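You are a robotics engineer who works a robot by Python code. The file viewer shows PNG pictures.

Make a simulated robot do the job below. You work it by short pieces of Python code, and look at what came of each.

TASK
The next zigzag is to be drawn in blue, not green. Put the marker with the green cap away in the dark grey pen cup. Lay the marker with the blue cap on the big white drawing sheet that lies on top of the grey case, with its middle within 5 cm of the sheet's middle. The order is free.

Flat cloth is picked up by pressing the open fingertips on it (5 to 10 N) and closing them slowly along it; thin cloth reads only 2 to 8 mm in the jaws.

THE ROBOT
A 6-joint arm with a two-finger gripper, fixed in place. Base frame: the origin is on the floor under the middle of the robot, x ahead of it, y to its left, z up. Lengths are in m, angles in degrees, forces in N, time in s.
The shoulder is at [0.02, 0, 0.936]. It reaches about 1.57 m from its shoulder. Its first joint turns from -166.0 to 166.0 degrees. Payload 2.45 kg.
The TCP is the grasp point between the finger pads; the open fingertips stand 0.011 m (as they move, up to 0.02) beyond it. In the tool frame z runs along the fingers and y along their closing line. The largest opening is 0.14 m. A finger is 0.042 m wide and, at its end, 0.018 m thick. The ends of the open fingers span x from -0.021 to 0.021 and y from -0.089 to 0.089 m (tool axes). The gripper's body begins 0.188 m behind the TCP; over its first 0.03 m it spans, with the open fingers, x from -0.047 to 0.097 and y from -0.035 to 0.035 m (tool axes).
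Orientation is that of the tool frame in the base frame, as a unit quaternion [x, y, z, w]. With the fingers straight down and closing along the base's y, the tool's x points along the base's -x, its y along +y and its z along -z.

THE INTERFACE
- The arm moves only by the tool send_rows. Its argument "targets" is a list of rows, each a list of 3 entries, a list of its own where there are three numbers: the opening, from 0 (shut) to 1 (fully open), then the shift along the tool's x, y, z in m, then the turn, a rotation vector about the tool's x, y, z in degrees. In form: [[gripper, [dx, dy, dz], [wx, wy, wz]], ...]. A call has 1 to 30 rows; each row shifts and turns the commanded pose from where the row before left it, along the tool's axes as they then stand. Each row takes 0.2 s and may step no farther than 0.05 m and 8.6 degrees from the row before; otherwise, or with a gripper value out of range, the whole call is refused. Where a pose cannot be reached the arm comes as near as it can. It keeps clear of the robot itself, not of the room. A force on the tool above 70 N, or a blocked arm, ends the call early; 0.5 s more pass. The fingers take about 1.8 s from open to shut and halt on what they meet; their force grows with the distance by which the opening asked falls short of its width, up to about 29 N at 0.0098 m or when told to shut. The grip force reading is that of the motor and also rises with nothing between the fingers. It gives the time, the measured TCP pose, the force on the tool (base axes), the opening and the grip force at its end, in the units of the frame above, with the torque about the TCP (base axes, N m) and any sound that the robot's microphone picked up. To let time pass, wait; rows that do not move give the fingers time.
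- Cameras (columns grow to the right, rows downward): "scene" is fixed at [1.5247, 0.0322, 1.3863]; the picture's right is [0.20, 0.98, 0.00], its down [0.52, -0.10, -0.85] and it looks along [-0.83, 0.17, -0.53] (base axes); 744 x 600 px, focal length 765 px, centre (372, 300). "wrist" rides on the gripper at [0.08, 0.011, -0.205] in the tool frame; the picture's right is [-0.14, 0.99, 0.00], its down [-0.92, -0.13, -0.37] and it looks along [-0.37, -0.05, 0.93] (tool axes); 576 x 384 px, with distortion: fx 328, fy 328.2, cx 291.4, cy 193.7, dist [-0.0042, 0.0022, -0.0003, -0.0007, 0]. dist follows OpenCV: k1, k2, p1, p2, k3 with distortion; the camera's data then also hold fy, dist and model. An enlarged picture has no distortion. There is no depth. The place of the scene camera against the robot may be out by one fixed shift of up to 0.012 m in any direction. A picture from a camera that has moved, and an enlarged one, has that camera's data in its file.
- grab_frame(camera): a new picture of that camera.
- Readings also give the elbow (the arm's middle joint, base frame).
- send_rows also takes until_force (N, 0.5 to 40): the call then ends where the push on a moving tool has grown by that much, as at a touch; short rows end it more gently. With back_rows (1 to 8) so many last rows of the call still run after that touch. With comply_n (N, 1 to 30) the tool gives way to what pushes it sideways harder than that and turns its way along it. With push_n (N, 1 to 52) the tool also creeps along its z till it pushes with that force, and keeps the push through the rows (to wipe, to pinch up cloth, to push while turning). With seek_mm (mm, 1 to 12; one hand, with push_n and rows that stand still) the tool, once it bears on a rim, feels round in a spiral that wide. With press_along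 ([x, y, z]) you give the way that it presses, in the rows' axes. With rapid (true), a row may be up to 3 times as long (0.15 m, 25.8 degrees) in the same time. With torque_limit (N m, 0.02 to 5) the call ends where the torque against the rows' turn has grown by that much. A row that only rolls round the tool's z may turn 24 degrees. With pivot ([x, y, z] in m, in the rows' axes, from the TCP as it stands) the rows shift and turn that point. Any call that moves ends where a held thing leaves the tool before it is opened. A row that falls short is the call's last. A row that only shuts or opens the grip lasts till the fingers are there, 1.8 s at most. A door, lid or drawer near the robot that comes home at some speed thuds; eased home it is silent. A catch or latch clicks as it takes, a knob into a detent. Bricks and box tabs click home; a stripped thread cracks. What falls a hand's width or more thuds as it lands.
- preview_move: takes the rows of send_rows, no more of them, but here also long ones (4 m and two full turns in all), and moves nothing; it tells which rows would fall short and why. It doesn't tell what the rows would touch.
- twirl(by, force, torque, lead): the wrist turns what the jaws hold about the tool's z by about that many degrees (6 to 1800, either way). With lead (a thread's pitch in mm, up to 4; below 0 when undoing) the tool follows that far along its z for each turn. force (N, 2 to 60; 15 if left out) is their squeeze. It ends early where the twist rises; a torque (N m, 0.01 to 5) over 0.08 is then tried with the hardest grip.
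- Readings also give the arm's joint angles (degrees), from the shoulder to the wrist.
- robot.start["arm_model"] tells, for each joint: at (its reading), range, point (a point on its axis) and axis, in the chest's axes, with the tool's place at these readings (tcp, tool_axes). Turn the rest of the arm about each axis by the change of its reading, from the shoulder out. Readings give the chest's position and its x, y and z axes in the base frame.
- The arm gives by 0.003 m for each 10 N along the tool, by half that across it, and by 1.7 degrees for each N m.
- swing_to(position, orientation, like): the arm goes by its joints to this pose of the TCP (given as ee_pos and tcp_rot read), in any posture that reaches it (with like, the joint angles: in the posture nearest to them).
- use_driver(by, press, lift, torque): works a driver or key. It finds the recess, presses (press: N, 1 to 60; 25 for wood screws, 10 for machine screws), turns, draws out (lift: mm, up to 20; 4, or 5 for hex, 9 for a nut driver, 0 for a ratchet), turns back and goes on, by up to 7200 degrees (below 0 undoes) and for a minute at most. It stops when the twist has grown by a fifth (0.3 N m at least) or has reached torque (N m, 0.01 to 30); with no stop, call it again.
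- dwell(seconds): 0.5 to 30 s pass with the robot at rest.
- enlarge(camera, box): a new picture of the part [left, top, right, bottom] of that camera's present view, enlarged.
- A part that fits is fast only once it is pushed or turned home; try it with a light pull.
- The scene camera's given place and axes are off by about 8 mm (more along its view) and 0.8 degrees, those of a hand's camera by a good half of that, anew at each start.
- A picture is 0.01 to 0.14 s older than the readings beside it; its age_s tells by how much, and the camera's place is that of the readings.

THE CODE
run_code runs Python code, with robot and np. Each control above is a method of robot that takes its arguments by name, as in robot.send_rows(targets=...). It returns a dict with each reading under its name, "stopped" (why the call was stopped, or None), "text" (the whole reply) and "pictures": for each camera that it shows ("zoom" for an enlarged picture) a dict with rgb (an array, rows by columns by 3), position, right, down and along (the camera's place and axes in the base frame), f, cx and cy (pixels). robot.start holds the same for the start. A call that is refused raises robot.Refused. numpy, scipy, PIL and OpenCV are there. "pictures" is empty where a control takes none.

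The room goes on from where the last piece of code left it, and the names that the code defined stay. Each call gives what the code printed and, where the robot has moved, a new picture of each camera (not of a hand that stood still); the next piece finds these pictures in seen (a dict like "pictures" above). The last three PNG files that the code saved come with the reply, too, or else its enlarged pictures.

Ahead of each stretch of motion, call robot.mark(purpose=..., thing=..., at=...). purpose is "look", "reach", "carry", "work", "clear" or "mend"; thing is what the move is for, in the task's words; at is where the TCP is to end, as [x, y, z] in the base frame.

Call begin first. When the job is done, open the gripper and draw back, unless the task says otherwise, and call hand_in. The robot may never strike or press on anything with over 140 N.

Request:
begin()

```text
The code runs in /workdir/runs/start0.
clock: 0.0
ee_pos: [0.7537, -0.1092, 1.1095]
tcp_rot: [0.0, 1.0, 0.0, 0.0]
wrist_force: [0.2, -0.8, 0.1]
ft_torque: [0.0, -0.02, -0.01]
grip_width: 0.1398
grip_force: 0.1
joint angles: [8.4, 14.1, 0.0, 99.2, 0.0, 66.7, -8.4]
elbow: [0.2376, -0.032, 1.6051]
chest position: [0.0002, -0.0005, 0.936]
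chest axes: [[1.0, 0.0, -0.0001], [0.0, 1.0, 0.0], [0.0001, 0.0, 1.0]]
at 0 s; pictures: scene, wrist
```

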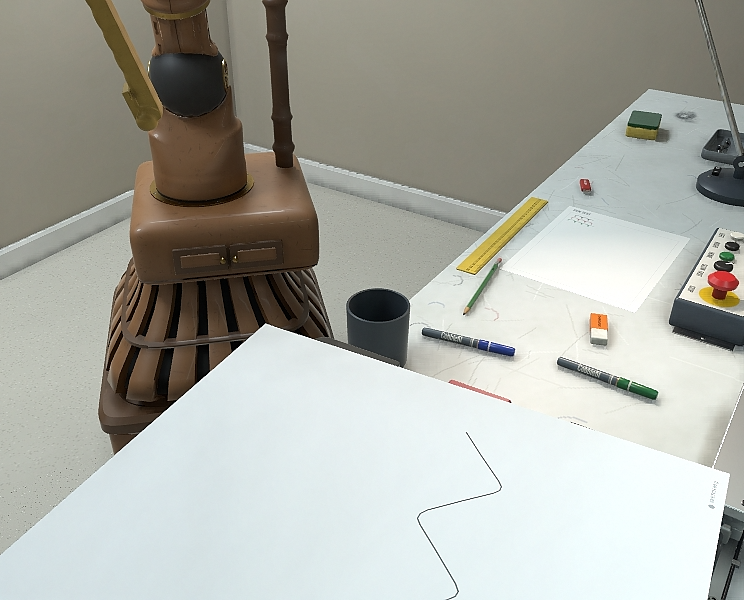

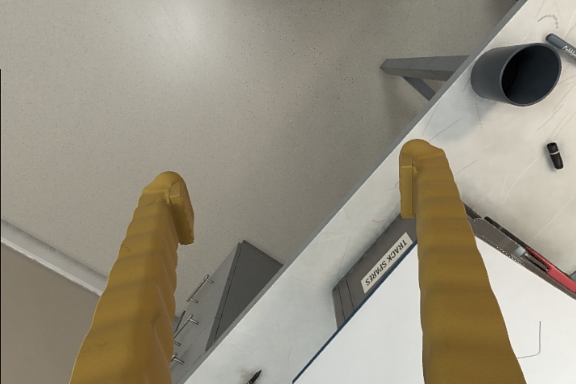

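```python
import cv2
from PIL import Image
print(robot.start.keys())
for k,v in robot.start.items():
    if k!='pictures': print(k,v)
for c,p in robot.start['pictures'].items():
    print(c,{k:v for k,v in p.items() if k!='rgb'})
S0=robot.start['pictures']['scene'];W0=robot.start['pictures']['wrist']
z1=robot.enlarge(camera='scene',box=[330,260,690,440])
print(z1['text'],{k:v for k,v in z1['pictures']['zoom'].items() if k!='rgb'},z1['pictures']['zoom']['rgb'].shape)
z2=robot.enlarge(camera='wrist',box=[384,0,576,192])
z3=robot.enlarge(camera='wrist',box=[288,170,576,384])
```

```text
dict_keys(['stopped', 'text', 'clock', 'ee_pos', 'tcp_rot', 'wrist_force', 'ft_torque', 'grip_width', 'grip_force', 'joint angles', 'elbow', 'chest position', 'chest axes', 'pictures', 'arm_model'])
stopped None
text clock: 0.0
ee_pos: [0.7537, -0.1092, 1.1095]
tcp_rot: [0.0, 1.0, 0.0, 0.0]
wrist_force: [0.2, -0.8, 0.1]
ft_torque: [0.0, -0.02, -0.01]
grip_width: 0.1398
grip_force: 0.1
joint angles: [8.4, 14.1, 0.0, 99.2, 0.0, 66.7, -8.4]
elbow: [0.2376, -0.032, 1.6051]
chest position: [0.0002, -0.0005, 0.936]
chest axes: [[1.0, 0.0, -0.0001], [0.0, 1.0, 0.0], [0.0001, 0.0, 1.0]]
clock 0.0
ee_pos [0.7537, -0.1092, 1.1095]
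tcp_rot [0.0, 1.0, 0.0, 0.0]
wrist_force [0.2, -0.8, 0.1]
ft_torque [0.0, -0.02, -0.01]
grip_width 0.1398
grip_force 0.1
joint angles [8.4, 14.1, 0.0, 99.2, 0.0, 66.7, -8.4]
elbow [0.2376, -0.032, 1.6051]
chest position [0.0002, -0.0005, 0.936]
chest axes [[1.0, 0.0, -0.0001], [0.0, 1.0, 0.0], [0.0001, 0.0, 1.0]]
arm_model {'at': [8.39, 14.14, 0.0, 99.17, 0.0, 66.69, -8.39], 'range': [[-164.0, 164.0], [-84.0, 118.0], [0.0, 0.0], [2.0, 147.0], [-164.0, 164.0], [-115.0, 115.0], [-172.0, 172.0]], 'point': [[0.0199, 0.0, -0.2169], [0.0199, 0.0, 0.0003], [0.0706, -0.0075, 0.2039], [0.2351, -0.0318, 0.6673], [0.4139, -0.0581, 0.6419], [0.7537, -0.1083, 0.494], [0.7537, -0.1083, 0.424]], 'axis': [[0.0001, 0.0, -1.0], [0.146, 0.9893, 0.0], [0.0, 0.0, 0.0], [0.146, 0.9893, 0.0], [0.9086, -0.1341, -0.3955], [0.1459, 0.9893, 0.0], [0.0002, -0.0001, -1.0]], 'slides': [False, False, False, False, False, False, False], 'tcp': [0.7538, -0.1083, 0.174], 'tool_axes': [[-1.0, -0.0001, -0.0002], [-0.0001, 1.0, -0.0001], [0.0002, -0.0001, -1.0]]}
scene {'position': array([1.5247, 0.0322, 1.3863]), 'right': array([0.1953, 0.9807, 0.    ]), 'down': array([ 0.5198, -0.1035, -0.848 ]), 'along': array([-0.8317,  0.1657, -0.53  ]), 'f': 765.0, 'cx': 372.0, 'cy': 300.0, 'age_s': 0.042}
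wrist {'position': array([ 0.673 , -0.0958,  1.3135]), 'right': array([ 0.1369,  0.9906, -0.0013]), 'down': array([ 0.9212, -0.1268,  0.3679]), 'along': array([ 0.3643, -0.0516, -0.9299]), 'f': 328.0, 'cx': 291.4, 'cy': 193.7, 'fy': 328.2, 'dist': array([-0.0042,  0.0022, -0.0003, -0.0007,  0.    ]), 'model': 'radial', 'age_s': 0.024}
2.07 times; it has an f, cx and cy of its own {'position': array([1.5247, 0.0322, 1.3863]), 'right': array([0.1953, 0.9807, 0.    ]), 'down': array([ 0.5198, -0.1035, -0.848 ]), 'along': array([-0.8317,  0.1657, -0.53  ]), 'f': 1580.9, 'cx': 86.8, 'cy': 196.7, 'age_s': 0.042} (600, 744, 3)
at 0 s; pictures: 002_zoom.png, 003_zoom.png, 004_zoom.png
```

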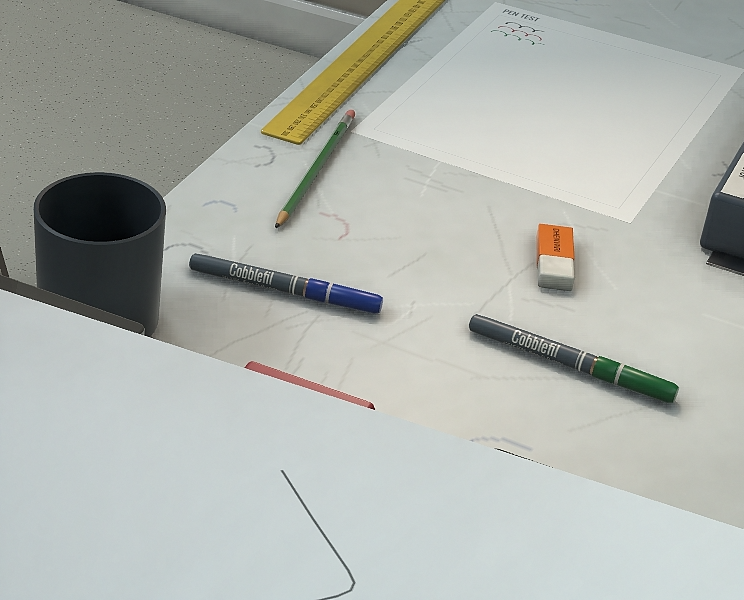

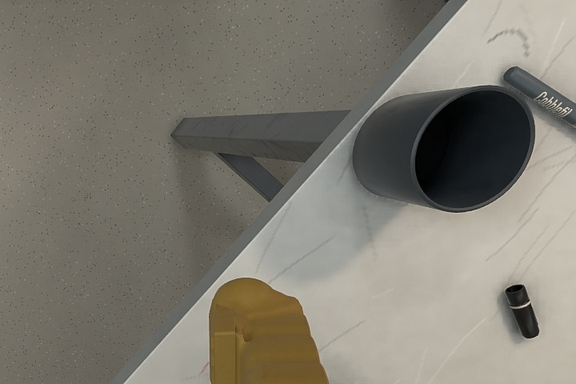

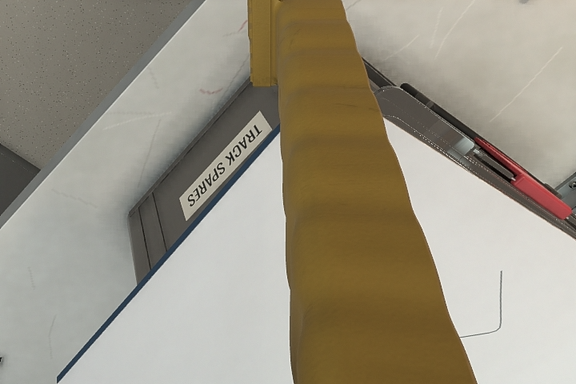

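```python
from scipy.spatial.transform import Rotation as R, Slerp
np.set_printoptions(precision=4,suppress=True)
def ray(p,u,v):
    if 'dist' in p and p.get('dist') is not None:
        K=np.array([[p['f'],0,p['cx']],[0,p.get('fy',p['f']),p['cy']],[0,0,1]])
        x,y=cv2.undistortPoints(np.array([[[u,v]]],float),K,np.array(p['dist'],float))[0,0]
    else:
        x=(u-p['cx'])/p['f'];y=(v-p['cy'])/p.get('fy',p['f'])
    d=np.array(p['along'])+x*np.array(p['right'])+y*np.array(p['down'])
    return np.array(p['position']),d/np.linalg.norm(d)
def onz(p,u,v,z):
    o,d=ray(p,u,v);return o+d*(z-o[2])/d[2]
def tri(*obs):
    A=np.zeros((3,3));b=np.zeros(3);rs=[ray(*o) for o in obs]
    for o,d in rs:
        M=np.eye(3)-np.outer(d,d);A+=M;b+=M@o
    X=np.linalg.solve(A,b)
    return X,[round(float(np.linalg.norm(np.cross(X-o,d))),4) for o,d in rs]
def proj(p,X):
    d=np.array(X)-p['position'];z=d@p['along']
    return np.array([p['cx']+p['f']*(d@p['right'])/z,p['cy']+p.get('fy',p['f'])*(d@p['down'])/z]).T
Z1=z1['pictures']['zoom'];Z2=z2['pictures']['zoom'];Z3=z3['pictures']['zoom']
print('cup',tri((Z1,100,208),(Z2,474,149)))
print('tail',tri((Z1,191,261),(Z2,507,74)))
print('zig start',tri((Z1,282,470),(Z3,501,271)))
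print('zig corner',tri((Z1,354,584),(Z3,499,329)))
print('scrib',tri((Z1,180,245),(Z2,515,31)))
a=robot.enlarge(camera='scene',box=[400,290,530,390])
b=robot.enlarge(camera='scene',box=[545,330,675,430])
c=robot.enlarge(camera='scene',box=[560,380,744,600])
ZB=a['pictures']['zoom'];ZG=b['pictures']['zoom'];ZC=c['pictures']['zoom']
```

```text
cup (array([0.7272, 0.2012, 0.8705]), [0.0023, 0.0023])
tail (array([0.6877, 0.2704, 0.7949]), [0.0013, 0.0013])
zig start (array([1.0582, 0.2073, 0.9468]), [0.0005, 0.0005])
zig corner (array([1.123 , 0.2157, 0.9452]), [0.0004, 0.0004])
scrib (array([0.6608, 0.2715, 0.7916]), [0.0035, 0.0035])
at 0 s; pictures: 005_zoom.png, 006_zoom.png, 007_zoom.png
```

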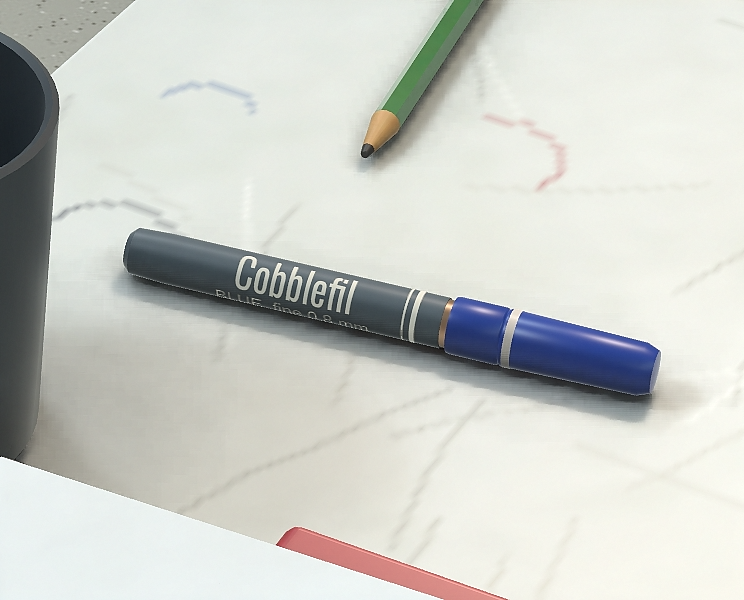

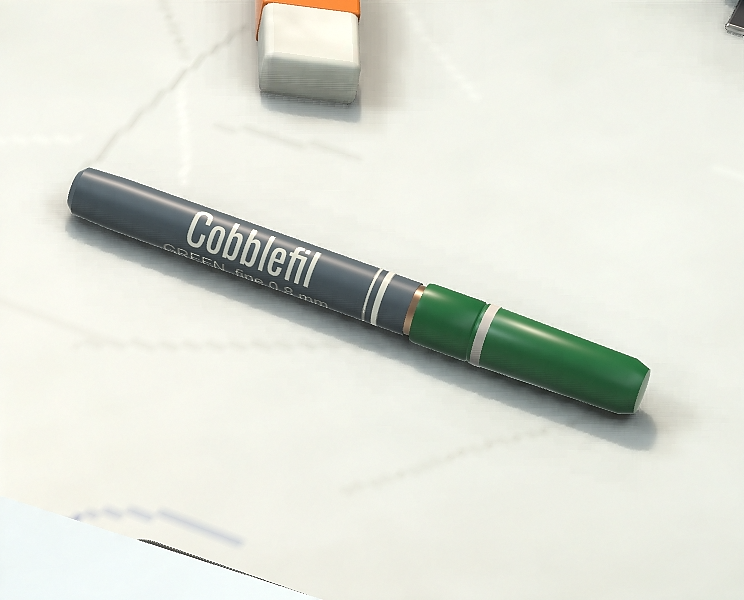

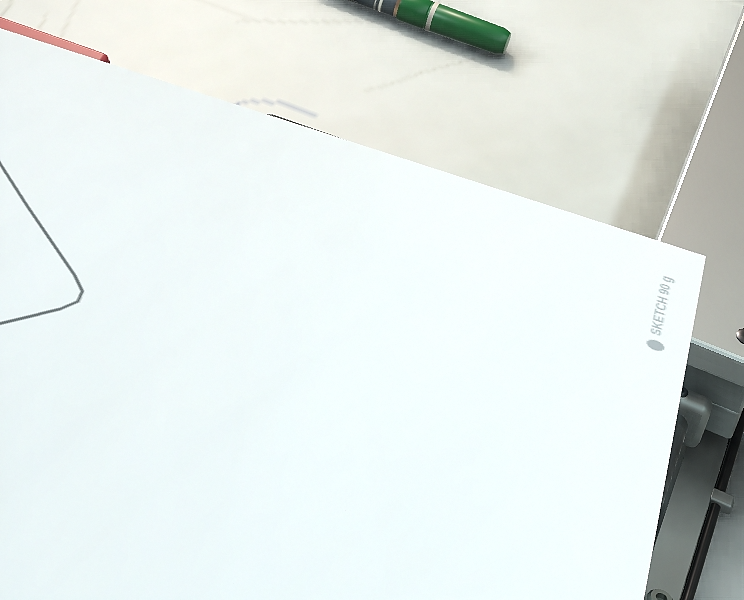

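```python
for z in (0.78,0.79,0.80):
    b0=onz(ZB,128,251,z);b1=onz(ZB,656,370,z);g0=onz(ZG,75,190,z);g1=onz(ZG,643,390,z)
    print(z,'blue',b0,b1,np.linalg.norm(b1-b0),np.degrees(np.arctan2(*(b1-b0)[[1,0]])),'green',g0,g1,np.linalg.norm(g1-g0),np.degrees(np.arctan2(*(g1-g0)[[1,0]])))
zs=0.946
A=onz(S0,266,324,zs);B=onz(ZC,705,256,zs);A2=onz(S0,0,555,zs);B2=onz(ZC,644,599,zs)
print(A,B,np.linalg.norm(B-A),A2,B2,(A2-A)/np.linalg.norm(A2-A),(B2-B)/np.linalg.norm(B2-B),(B-A)/np.linalg.norm(B-A))
print(onz(Z3,60,383,zs),onz(Z3,279,133,zs),onz(Z3,385,119,zs),onz(Z3,575,240,zs))
print('cup',[onz(Z1,u,v,0.8705) for u,v in [(34,208),(166,208),(100,173),(100,243)]])
print('cup',[onz(Z2,u,v,0.8705) for u,v in [(412,165),(535,130),(490,85),(455,212)]])
def ortho(p,z,x0,x1,y0,y1,res=0.002):
    xs=np.arange(x0,x1,res);ys=np.arange(y0,y1,res)
    X,Y=np.meshgrid(xs,ys,indexing='ij')
    P=np.stack([X,Y,np.full_like(X,z)],-1).reshape(-1,3)
    uv=proj(p,P).reshape(len(xs),len(ys),2).astype(np.float32)
    im=cv2.remap(np.ascontiguousarray(p['rgb']),uv[...,0],uv[...,1],cv2.INTER_LINEAR)
    for x in np.arange(np.ceil(x0*10)/10,x1,0.1):
        r=int(round((x-x0)/res));cv2.line(im,(0,r),(im.shape[1],r),(255,0,0),1);cv2.putText(im,'%.1f'%x,(0,r-2),0,0.4,(255,0,0))
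    for y in np.arange(np.ceil(y0*10)/10,y1,0.1):
        r=int(round((y-y0)/res));cv2.line(im,(r,0),(r,im.shape[0]),(255,0,0),1);cv2.putText(im,'%.1f'%y,(r+2,10),0,0.4,(255,0,0))
    return im
Image.fromarray(ortho(S0,0.785,0.2,1.4,-0.2,1.3)).save('o1.png')
Image.fromarray(ortho(S0,0.946,0.7,1.6,-0.4,0.7)).save('o2.png')
Image.fromarray(ortho(W0,0.946,0.7,1.6,-0.4,0.7)).save('o3.png')
```

```text
0.78 blue [0.6687 0.2748 0.78  ] [0.7411 0.3844 0.78  ] 0.13133858405115661 56.53473997291047 green [0.7707 0.4342 0.78  ] [0.8634 0.5265 0.78  ] 0.13080719707806626 44.870708064724916
0.79 blue [0.6828 0.2708 0.79  ] [0.754  0.3785 0.79  ] 0.1291723530755479 56.53473997291047 green [0.7831 0.4276 0.79  ] [0.8743 0.5183 0.79  ] 0.12864973052556644 44.87070806472494
0.8 blue [0.6969 0.2668 0.8   ] [0.767  0.3727 0.8   ] 0.12700612209993925 56.534739972910494 green [0.7956 0.4209 0.8   ] [0.8852 0.5102 0.8   ] 0.12649226397306668 44.87070806472497
[0.8583 0.0532 0.946 ] [1.1456 0.3982 0.946 ] 0.4489562600839996 [ 1.1165 -0.1551  0.946 ] [1.2477 0.3157 0.946 ] [ 0.7783 -0.6279  0.    ] [ 0.7775 -0.6288  0.    ] [0.64   0.7683 0.    ]
[ 1.1351 -0.1556  0.946 ] [0.9082 0.0335 0.946 ] [0.9069 0.1079 0.946 ] [1.0355 0.2612 0.946 ]
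cup [array([0.7217, 0.1594, 0.8705]), array([0.7374, 0.2382, 0.8705]), array([0.6892, 0.2071, 0.8705]), array([0.7672, 0.191 , 0.8705])]
cup [array([0.7314, 0.1658, 0.8705]), array([0.7206, 0.2405, 0.8705]), array([0.6903, 0.2089, 0.8705]), array([0.7652, 0.1966, 0.8705])]
at 0 s; pictures: o1.png, o2.png, o3.png
```

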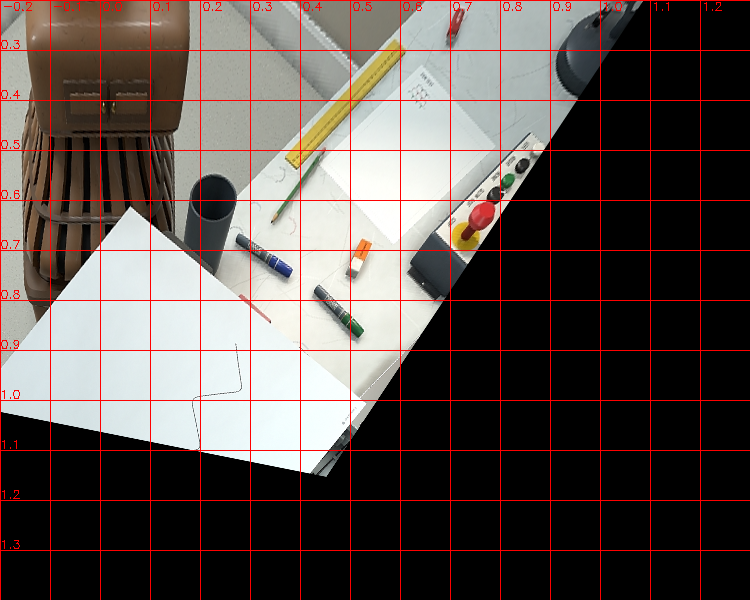

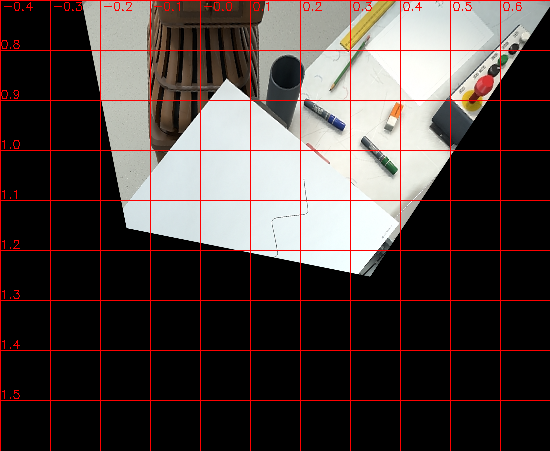

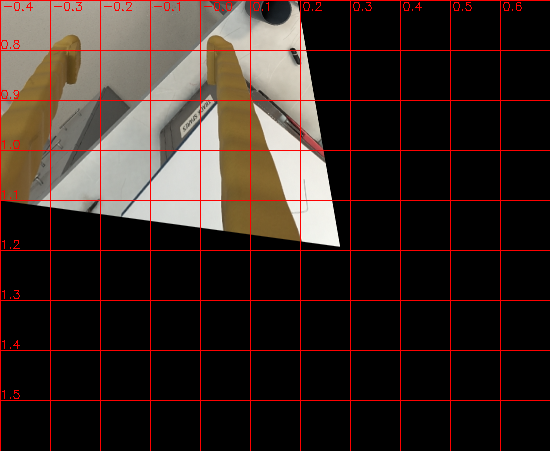

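```python
a=robot.enlarge(camera='scene',box=[60,0,230,140]);ZF=a['pictures']['zoom']
b=robot.enlarge(camera='wrist',box=[110,160,250,260]);ZL=b['pictures']['zoom']
c=robot.enlarge(camera='wrist',box=[350,130,490,230]);ZR=c['pictures']['zoom']
```

```text
at 0 s; pictures: 008_zoom.png, 009_zoom.png, 010_zoom.png
```

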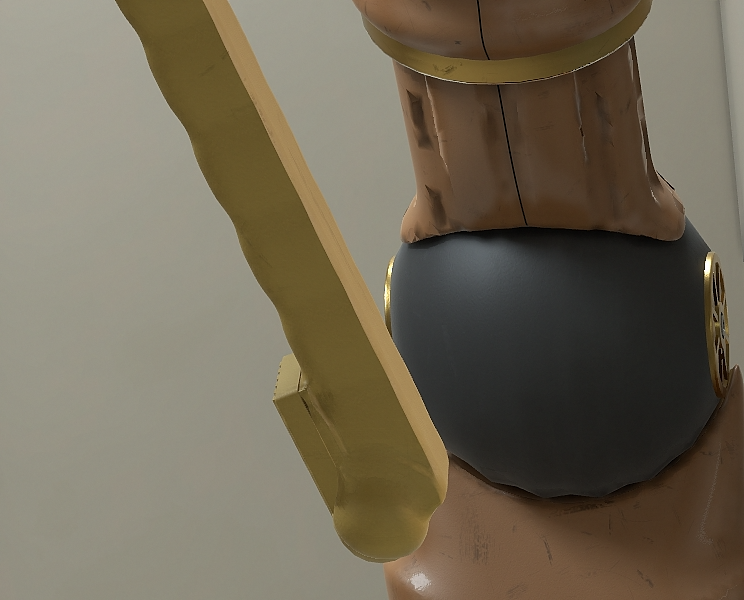

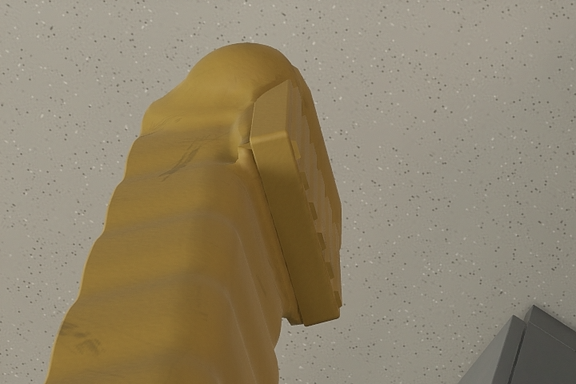

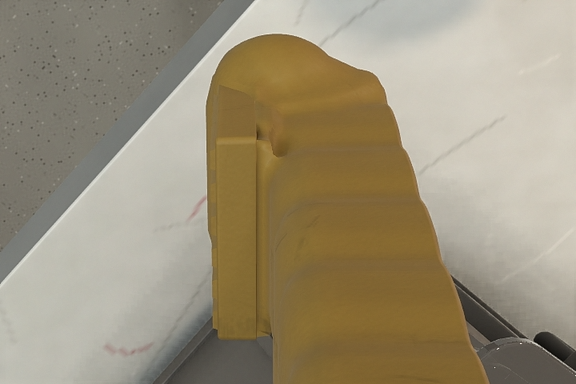

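```python
last=robot.start
def pose(r=None):
    r=r or last
    return np.array(r['ee_pos']),R.from_quat(r['tcp_rot'])
p0,R0=pose()
def ony_tool(p,u,v,y,pp,RR):
    o,d=ray(p,u,v);o=RR.inv().apply(o-pp);d=RR.inv().apply(d);return o+d*(y-o[1])/d[1]
for uv in [(217,140),(218,335),(219,88),(212,328),(207,105),(208,230)]: print('R',uv,ony_tool(ZR,*uv,0.07,p0,R0))
for uv in [(288,135),(340,318),(290,80),(341,305),(298,70),(341,210)]: print('L',uv,ony_tool(ZL,*uv,-0.07,p0,R0))
for a_,b_ in [((273,401),(218,335)),((283,357),(217,140))]:
    X,e=tri((ZF,*a_),(ZR,*b_));print(R0.inv().apply(X-p0),e)
def ori(az,tilt):
    # az: heading of the tool's -x; tilt>0: fingers point that way
    a=np.radians(az);t=np.radians(tilt);o=np.array([np.cos(a),np.sin(a),0]);up=np.array([0,0,1.])
    z=o*np.sin(t)-up*np.cos(t);x=-o*np.cos(t)-up*np.sin(t)
    return R.from_matrix(np.stack([x,np.cross(z,x),z],1))
from scipy.interpolate import PchipInterpolator
def path(wps,g0,g1=None,step=0.04,rstep=7.0,start=None,ease=True):
    ps,Rs=start or pose()
    P=[ps]+[np.array(w[0],float) for w in wps];Q=[Rs]+[w[1] for w in wps]
    c=[0]
    for i in range(1,len(P)):
        c.append(c[-1]+max(np.linalg.norm(P[i]-P[i-1])/step,np.degrees((Q[i-1].inv()*Q[i]).magnitude())/rstep,1e-3))
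    f=PchipInterpolator(c,np.array(P));sl=Slerp(c,R.concatenate(Q))
    n=max(1,int(np.ceil(c[-1])))
    g1=g0 if g1 is None else g1
    while True:
        w=np.ones(n)
        if ease and n>=4: w[0]=w[-1]=0.45;w[1]=w[-2]=0.85
        s=np.clip(np.cumsum(w)/w.sum()*c[-1],0,c[-1])
        rows=[];pp,RR=ps,Rs;ok=True
        for i,t in enumerate(s):
            p=f(t);q=sl(t);d=RR.inv().apply(p-pp);rv=np.degrees((RR.inv()*q).as_rotvec())
            if np.linalg.norm(d)>min(0.0495,step*1.25) or np.linalg.norm(rv)>min(8.5,rstep*1.2): ok=False
            rows.append([float(g0+(g1-g0)*(i+1)/n),[float(x) for x in d],[float(x) for x in rv]]);pp,RR=p,q
        if ok: return rows
        n+=1
def go(rows,**k):
    global last
    last=robot.send_rows(targets=rows,**k);print(last['text']);return last
Rg=ori(45,28)
pre=np.array([0.805,0.45,0.81])-0.10*Rg.apply([0,0,1])
rows=path([((0.755,0.22,1.04),ori(30,18)),(pre,Rg)],1,0.4)
print(len(rows),pre,robot.preview_move(targets=rows)['text'])
def long(wps):
    pp,RR=pose();rows=[]
    for p,q in wps:
        p=np.array(p,float);rows.append([0.5,list(map(float,RR.inv().apply(p-pp))),list(map(float,np.degrees((RR.inv()*q).as_rotvec())))]);pp,RR=p,q
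    return rows
print(robot.preview_move(targets=long([(pre,Rg),((0.805,0.45,0.81),Rg),((0.78,0.38,0.96),ori(45,0)),((0.71,0.185,1.0),ori(45,-47)),((0.715,0.19,0.9),ori(45,-47)),((0.72,0.325,0.92),ori(56,0)),((0.72,0.325,0.80),ori(56,0)),((0.85,0.25,1.08),ori(50,0)),((1.23,0.04,0.97),ori(40,0))]))['text'])
```

```text
R (217, 140) [ 0.016   0.07   -0.0179]
R (218, 335) [-0.018   0.07   -0.0169]
R (219, 88) [ 0.0247  0.07   -0.0193]
R (212, 328) [-0.0183  0.07   -0.0137]
R (207, 105) [ 0.0203  0.07   -0.0131]
R (208, 230) [-0.0011  0.07   -0.0124]
L (288, 135) [ 0.0116 -0.07   -0.0049]
L (340, 318) [-0.0244 -0.07   -0.0048]
L (290, 80) [ 0.019  -0.07    0.0023]
L (341, 305) [-0.0229 -0.07   -0.0028]
L (298, 70) [ 0.0193 -0.07    0.007 ]
L (341, 210) [-0.0093 -0.07    0.0092]
[ 0.001   0.0527 -0.0538] [0.006, 0.006]
[ 0.0287  0.0527 -0.056 ] [0.0055, 0.0055]
15 [0.7718 0.4168 0.8983] every row is in reach
would fall short: row 9 (row 9: the arm is stretched; short by 0.009 m and 0.0 degrees; no clear posture reaches the last pose from here; it does with the tool turned by [-23.0, -19.0, 0.0] degrees about the base axes)
at 0 s; pictures: scene, wrist
```

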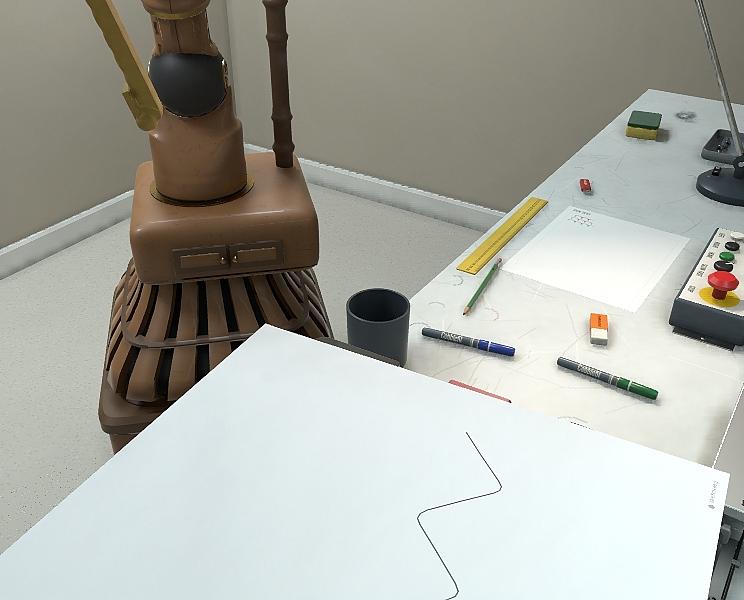

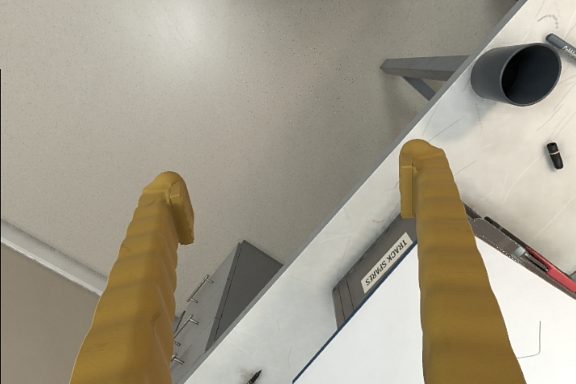

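```python
robot.mark(purpose='reach',thing='marker with the green cap',at=[0.805,0.45,0.81])
go(path([((0.756,0.07,1.08),ori(11,22))],1,0.75))
W1=robot.grab_frame(camera='wrist')['pictures']['wrist']
print({k:v for k,v in W1.items() if k!='rgb'})
E1a=robot.enlarge(camera='wrist',box=[0,192,288,384])['pictures']['zoom']
E1b=robot.enlarge(camera='wrist',box=[240,160,576,384])['pictures']['zoom']
E1c=robot.enlarge(camera='wrist',box=[288,0,576,192])['pictures']['zoom']
```

```text
clock: 1.9
ee_pos: [0.7559, 0.0714, 1.0805]
tcp_rot: [-0.092, 0.978, 0.019, 0.188]
wrist_force: [0.3, -0.2, 0.6]
ft_torque: [-0.01, 0.01, -0.01]
grip_width: 0.1052
grip_force: 0.1
joint angles: [-4.5, 6.6, 0.0, 115.1, 4.1, 36.6, -9.2]
elbow: [0.1491, 0.008, 1.628]
joints allow a turn about the tool's z of: [180.0, -160.0]
chest position: [0.0002, -0.0005, 0.936]
chest axes: [[1.0, 0.0, -0.0001], [0.0, 1.0, 0.0], [0.0001, 0.0, 1.0]]
{'position': array([0.6067, 0.0549, 1.2399]), 'right': array([-0.0601,  0.9968,  0.0531]), 'down': array([0.7285, 0.0075, 0.6849]), 'along': array([ 0.6824,  0.0798, -0.7267]), 'f': 328.0, 'cx': 291.4, 'cy': 193.7, 'fy': 328.2, 'dist': array([-0.0042,  0.0022, -0.0003, -0.0007,  0.    ]), 'model': 'radial', 'age_s': 0.015}
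at 2 s; pictures: scene, wrist, 016_zoom.png, 017_zoom.png, 018_zoom.png
```

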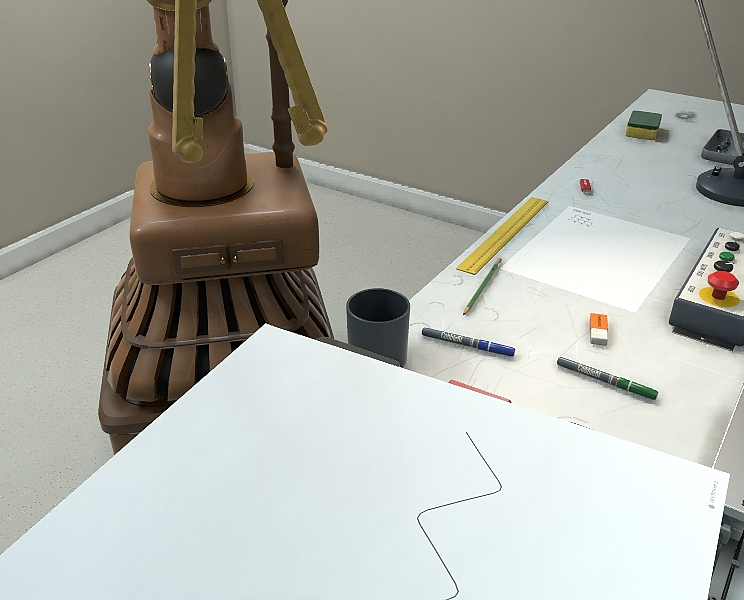

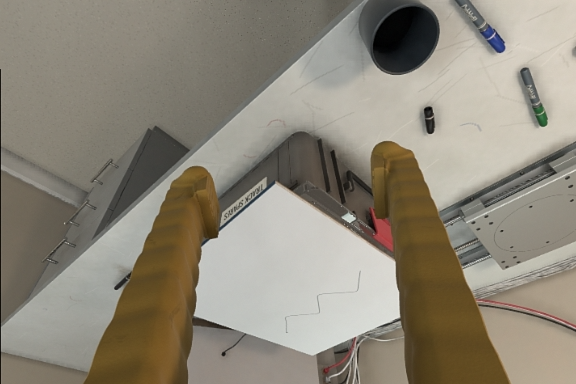

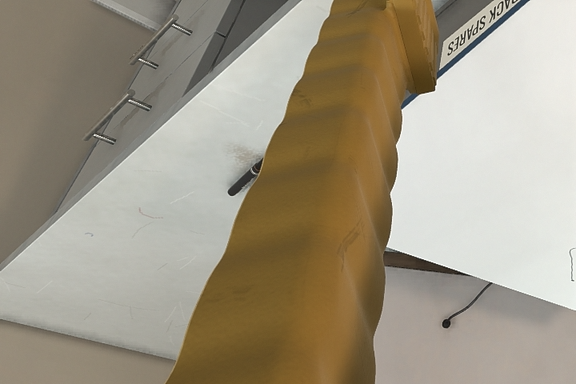

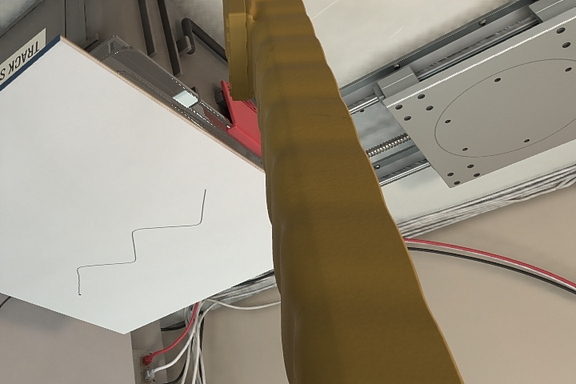

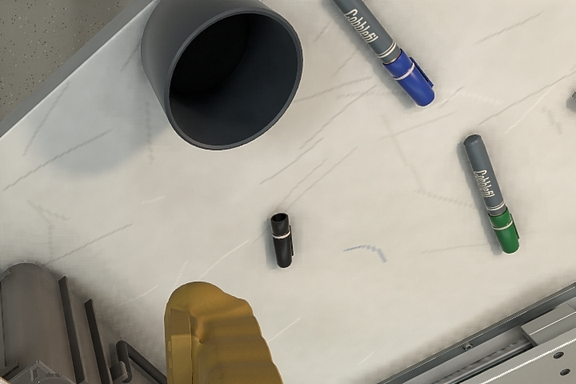

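```python
S1=seen['scene']
print('A',tri((S0,266,324),(E1b,62,38)))
print('zig start',tri((Z1,282,470),(Z3,501,271),(E1b,205,189)))
print('zig c1',tri((Z1,354,584),(Z3,499,329),(E1b,200,223)))
print('zig c2',tri((S0,418,517),(E1b,134,231)))
print('zig c3',tri((S0,458,592),(E1b,134,261)))
print('green tail',tri((ZG,75,190),(E1c,471,137)),'cap',tri((ZG,643,390),(E1c,512,251)))
print('green ring',tri((ZG,415,310),(E1c,499,213)))
print('blue cap',tri((ZB,656,370),(E1c,428,102)),'ring',tri((ZB,445,322),(E1c,394,59)))
print('cup',tri((Z1,100,208),(Z2,474,149),(E1c,234,80)),tri((Z2,474,149),(E1c,234,80)))
print('blackcap',tri((Z2,515,290),(E1c,279,217)),tri((Z2,531,336),(E1c,284,266)))
for zs in (0.94,0.946,0.952):
    A=onz(E1b,62,38,zs);C=onz(E1b,125,333,zs);print(A,C,(A+C)/2,onz(E1a,388,248,zs))
E1g=robot.enlarge(camera='wrist',box=[480,60,576,135])['pictures']['zoom']
E1u=robot.enlarge(camera='wrist',box=[340,0,470,86])['pictures']['zoom']
```

```text
A (array([0.8616, 0.0605, 0.9485]), [0.0074, 0.0074])
zig start (array([1.0569, 0.2085, 0.9451]), [0.001, 0.0023, 0.0024])
zig c1 (array([1.1218, 0.217 , 0.9433]), [0.001, 0.0024, 0.0025])
zig c2 (array([1.1349, 0.1483, 0.9406]), [0.003, 0.003])
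zig c3 (array([1.204 , 0.1578, 0.9391]), [0.0017, 0.0017])
green tail (array([0.779 , 0.4296, 0.7865]), [0.0002, 0.0002]) cap (array([0.8718, 0.5198, 0.7872]), [0.0006, 0.0006])
green ring (array([0.837 , 0.4849, 0.7884]), [0.0004, 0.0004])
blue cap (array([0.7543, 0.3793, 0.7909]), [0.0011, 0.0011]) ring (array([0.7276, 0.3384, 0.7928]), [0.0029, 0.0029])
cup (array([0.7244, 0.2039, 0.8685]), [0.0043, 0.0029, 0.0043]) (array([0.728 , 0.2149, 0.8526]), [0.0014, 0.0014])
blackcap (array([0.8572, 0.3187, 0.7704]), [0.0016, 0.0016]) (array([0.8999, 0.3364, 0.7743]), [0.0006, 0.0006])
[0.8694 0.0684 0.94  ] [1.4111 0.1712 0.94  ] [1.1402 0.1198 0.94  ] [ 1.2058 -0.076   0.94  ]
[0.8641 0.0681 0.946 ] [1.395  0.1689 0.946 ] [1.1296 0.1185 0.946 ] [ 1.1938 -0.0734  0.946 ]
[0.8589 0.0678 0.952 ] [1.3789 0.1665 0.952 ] [1.1189 0.1172 0.952 ] [ 1.1818 -0.0708  0.952 ]
at 2 s; pictures: 020_zoom.png, 021_zoom.png
```

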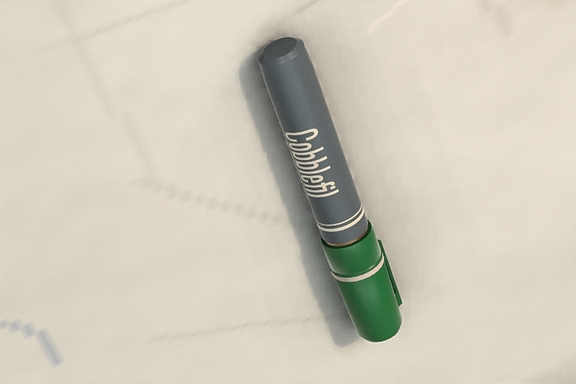

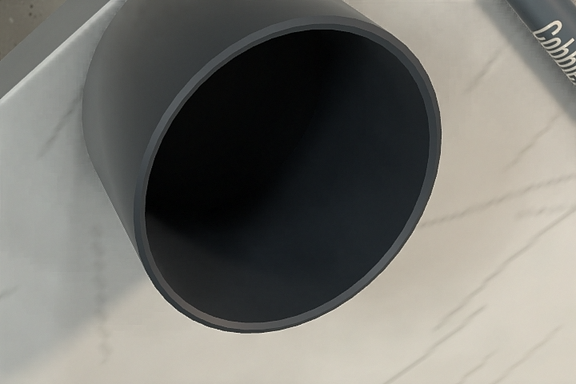

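```python
p1,R1=pose()
F1a=robot.enlarge(camera='scene',box=[245,65,369,165])['pictures']['zoom']
F1b=robot.enlarge(camera='scene',box=[130,80,254,180])['pictures']['zoom']
F1w=robot.enlarge(camera='wrist',box=[160,110,430,290])['pictures']['zoom']
def draw(p,pp,RR,w,name,zt=0.014):
    im=np.ascontiguousarray(p['rgb']).copy()
    for s in (-1,1):
        pts=[proj(p,pp+RR.apply([x,s*w/2,z])) for x,z in [(-.021,-0.02),(.021,-0.02),(.021,zt),(-.021,zt)]]
        cv2.polylines(im,[np.round(pts).astype(np.int32)],True,(255,0,0),1)
    Image.fromarray(im).save(name)
draw(F1a,p1,R1,0.1052,'a.png');draw(F1b,p1,R1,0.1052,'b.png');draw(F1w,p1,R1,0.1052,'c.png')
```

```text
at 2 s; pictures: a.png, b.png, c.png
```

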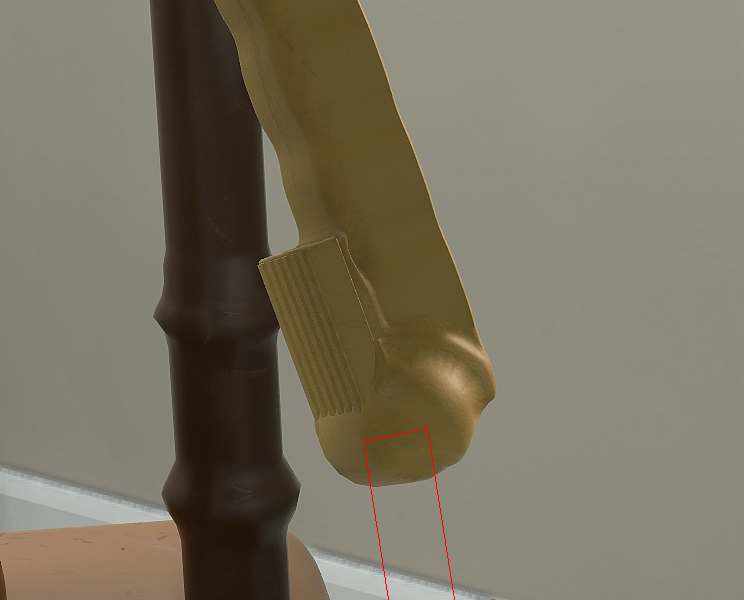

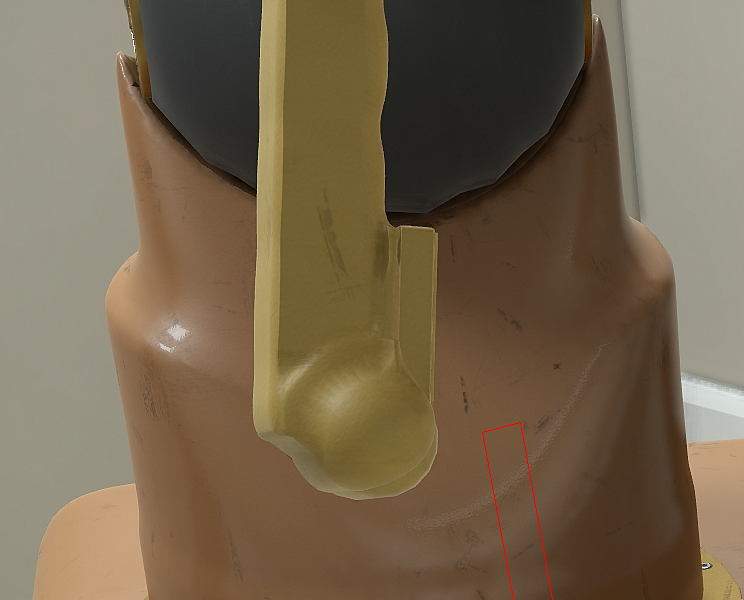

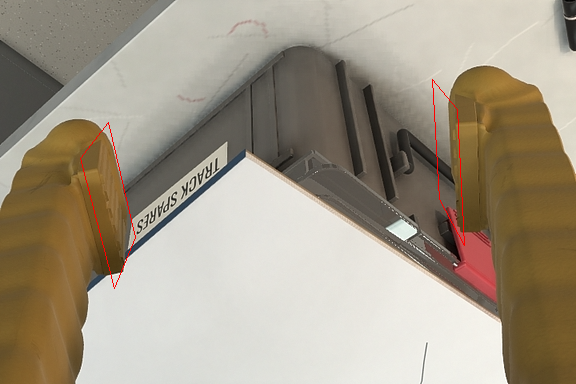

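```python
Rg=ori(44.5,28)
pre=np.array([0.805,0.46,0.795])-0.09*Rg.apply([0,0,1])
robot.mark(purpose='reach',thing='marker with the green cap',at=[0.805,0.46,0.795])
go(path([((0.76,0.29,0.99),ori(34,27)),(pre,Rg)],0.75,0.36))
p2,R2=pose()
W2=robot.grab_frame(camera='wrist')['pictures']['wrist']
S2=robot.grab_frame(camera='scene')['pictures']['scene']
E2=robot.enlarge(camera='wrist',box=[190,90,400,260])['pictures']['zoom']
F2=robot.enlarge(camera='scene',box=[480,220,680,410])['pictures']['zoom']
```

```text
clock: 4.5
ee_pos: [0.7765, 0.4285, 0.8743]
tcp_rot: [-0.367, 0.898, 0.09, 0.225]
wrist_force: [0.0, 0.1, 0.6]
ft_torque: [-0.03, 0.0, -0.03]
grip_width: 0.0504
grip_force: 0.1
joint angles: [-26.5, 24.9, 0.0, 115.7, 33.7, 14.9, -48.9]
elbow: [0.3249, 0.1502, 1.552]
joints allow a turn about the tool's z of: [220.0, -120.0]
chest position: [0.0002, -0.0004, 0.936]
chest axes: [[1.0, 0.0, -0.0001], [0.0, 1.0, -0.0001], [0.0001, 0.0001, 1.0]]
at 4 s; pictures: scene, wrist, 028_zoom.png, 029_zoom.png
```

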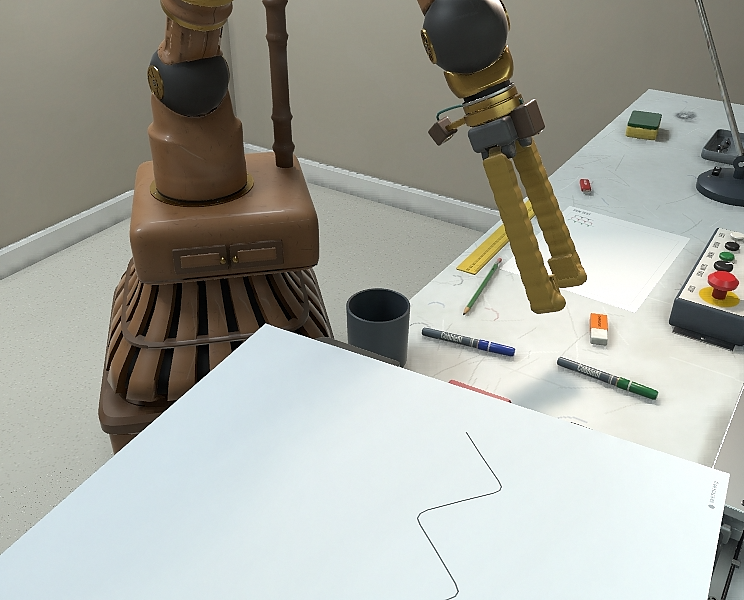

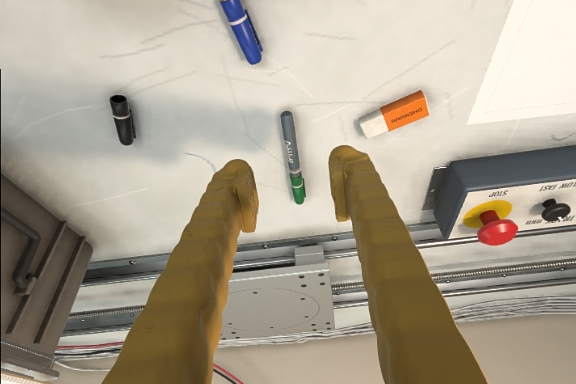

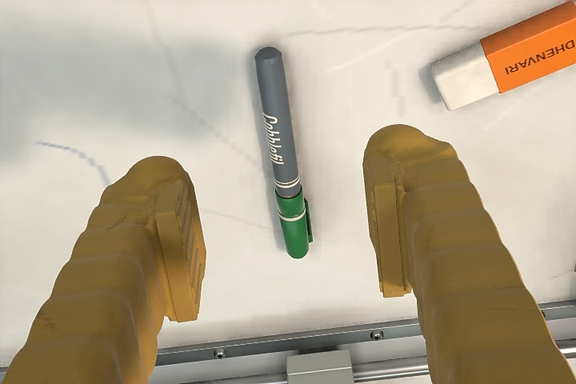

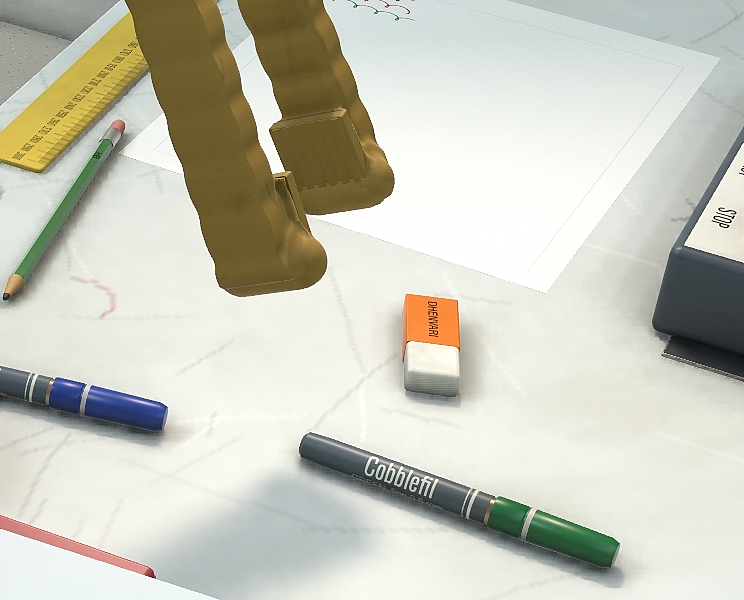

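```python
E2a=robot.enlarge(camera='wrist',box=[90,0,330,160])['pictures']['zoom']
E2b=robot.enlarge(camera='wrist',box=[330,60,540,250])['pictures']['zoom']
F2f=robot.enlarge(camera='scene',box=[495,230,619,330])['pictures']['zoom']
print('tail',tri((E1g,280,48),(E2,267,52)),'ring',tri((E1g,345,238),(E2,289,195)),'cap',tri((E1g,381,333),(E2,298,254)))
```

```text
tail (array([0.7797, 0.4332, 0.7807]), [0.0028, 0.0028]) ring (array([0.8424, 0.4948, 0.7736]), [0.0026, 0.0026]) cap (array([0.8769, 0.5288, 0.7722]), [0.0032, 0.0032])
at 4 s; pictures: 031_zoom.png, 032_zoom.png, 033_zoom.png
```

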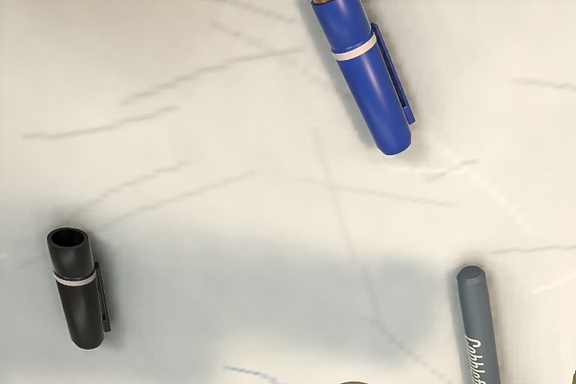

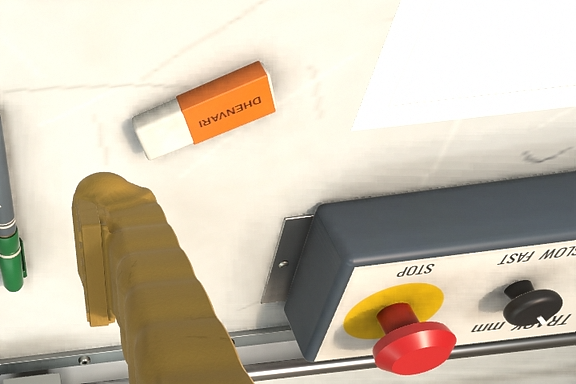

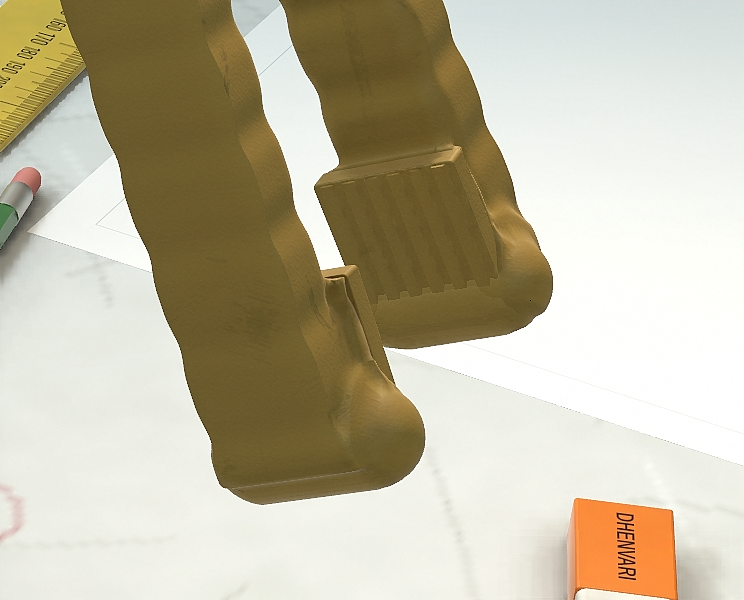

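```python
from scipy.optimize import least_squares
def isscene(p): return np.linalg.norm(np.array(p['position'])-S0['position'])<1e-3
def corr(p,c):
    c=c[:6] if isscene(p) else c[6:12]
    M=np.stack([p['right'],p['down'],p['along']],1)
    q=dict(p);q['position']=p['position']+M@c[:3];M2=M@R.from_rotvec(c[3:]).as_matrix()
    q['right'],q['down'],q['along']=M2.T;return q
pts={
'gtail':[(ZG,76,190,2),(E1g,280,47,1),(E2a,470,272,1)],
'gcap':[(ZG,643,390,1),(E1g,381,330,3),(E2,298,252,3)],
'paper':[(F2,546,292,1),(E2b,353,130,1)],
'er1':[(F2,458,300,1),(E2b,275,111,1)],
'er2':[(F2,460,346,1),(E2b,194,143,1)],
'black':[(Z2,515,289,1),(E1c,279,217,1),(E2a,67,238,1)],
'scr':[(E1c,343,251,1.5),(E2,37,143,1.5),(ZG,240,543,1.5)],
'z0':[(Z1,282,470,1),(Z3,501,271,1),(E1b,205,189,1)],
'z1':[(Z1,354,584,1.5),(Z3,499,329,1.5),(E1b,200,223,1.5)],
'z2':[(S0,418,517,1.5),(E1b,134,231,1.5)],
'z3':[(S0,458,592,1.5),(E1b,134,261,1.5)],
'A':[(S0,266,324,1),(F1w,246,153,1)],
'btail':[(ZB,129,251,2),(Z2,509,75,2)],
'bcap':[(ZB,656,370,1),(E1c,427,101,2),(E2a,396,145,3)],
}
pads=[(p0,R0,0.1398,[(ZF,273,401,-1,1),(ZF,283,357,1,1),(ZR,217,140,1,1),(ZR,218,338,-1,1),(ZL,288,135,1,-1),(ZL,340,318,-1,-1)]),
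(p1,R1,0.1052,[(F1a,259,262,1,1),(F1a,297,250,-1,1),(F1w,457,110,1,1),(F1w,463,231,-1,1),(F1b,433,228,-1,-1),(F1w,99,171,1,-1),(F1w,122,271,-1,-1)]),
(p2,R2,0.0504,[(F2f,315,187,1,1),(F2f,455,162,-1,1),(E2,374,186,1,1),(E2,383,297,-1,1),(E2,175,212,1,-1),(E2,197,319,-1,-1),(F2f,357,266,-1,-1)])]
def BA():
    names=list(pts)
    x0=np.concatenate([np.zeros(12),[0.018],*[[w/2,-0.02] for _,_,w,_ in pads],*[tri(*[o[:3] for o in pts[n]])[0] for n in names]])
    k=13+2*len(pads)
    def res(x):
        r=list(x[:3]/0.012)+list(x[3:6]/0.012)+list(x[6:9]/0.004)+list(x[9:12]/0.007)
        def e(p,X,u,v,s): return list((proj(corr(p,x),X)-[u,v])/p['f']/(s*(0.001 if isscene(p) else 0.002)))
        for i,(pp,RR,w,ob) in enumerate(pads):
            for p,u,v,sx,sy in ob: r+=e(p,pp+RR.apply([sx*x[12],sy*x[13+2*i],x[14+2*i]]),u,v,1.2)
        for i,n in enumerate(names):
            for p,u,v,s in pts[n]: r+=e(p,x[k+3*i:k+3*i+3],u,v,s)
        return np.array(r)
    s=least_squares(res,x0,loss='soft_l1',x_scale=0.01)
    sd=np.sqrt(np.diag(np.linalg.inv(s.jac.T@s.jac)))
    print('rms',np.sqrt(np.mean(s.fun**2)),np.abs(s.fun).max(),'cam',s.x[:12],'pad',s.x[12:k])
    for i,n in enumerate(names): print(n,s.x[k+3*i:k+3*i+3],sd[k+3*i:k+3*i+3])
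    return s.x[:12],{n:s.x[k+3*i:k+3*i+3] for i,n in enumerate(names)}
CC,PT=BA()
draw(corr(F2f,CC),p2,R2,0.0504,'a.png',0.019);draw(corr(E2,CC),p2,R2,0.0504,'b.png',0.019)
```

```text
rms 2.8396514661012744 29.977895075041022 cam [ 0.0027  0.0164  0.0202 -0.002   0.0106  0.0038 -0.001   0.0059  0.0013
  0.0035 -0.0055 -0.004 ] pad [ 0.0157  0.0625 -0.0324  0.0478 -0.0299  0.0252 -0.0278]
gtail [0.7889 0.4378 0.7713] [0.0015 0.0017 0.0037]
gcap [0.8805 0.5256 0.7714] [0.0021 0.0022 0.0035]
paper [0.698  0.5947 0.7662] [0.0011 0.0027 0.0038]
er1 [0.7114 0.5429 0.7772] [0.0011 0.0023 0.0037]
er2 [0.745  0.5268 0.7771] [0.0012 0.0021 0.0036]
black [0.8594 0.3131 0.771 ] [0.0015 0.0014 0.0031]
scr [0.8932 0.3855 0.7635] [0.0019 0.0018 0.0035]
z0 [1.0702 0.2106 0.9369] [0.0018 0.0016 0.0034]
z1 [1.1338 0.2177 0.9367] [0.0022 0.0019 0.0036]
z2 [1.1489 0.149  0.9366] [0.0027 0.0019 0.0037]
z3 [1.2154 0.1581 0.9367] [0.0028 0.0021 0.0039]
A [0.8776 0.0644 0.9368] [0.0016 0.0009 0.0032]
btail [0.6917 0.2825 0.773 ] [0.002  0.0026 0.005 ]
bcap [0.7627 0.3875 0.7729] [0.0016 0.0017 0.0036]
at 4 s; pictures: a.png, b.png
```

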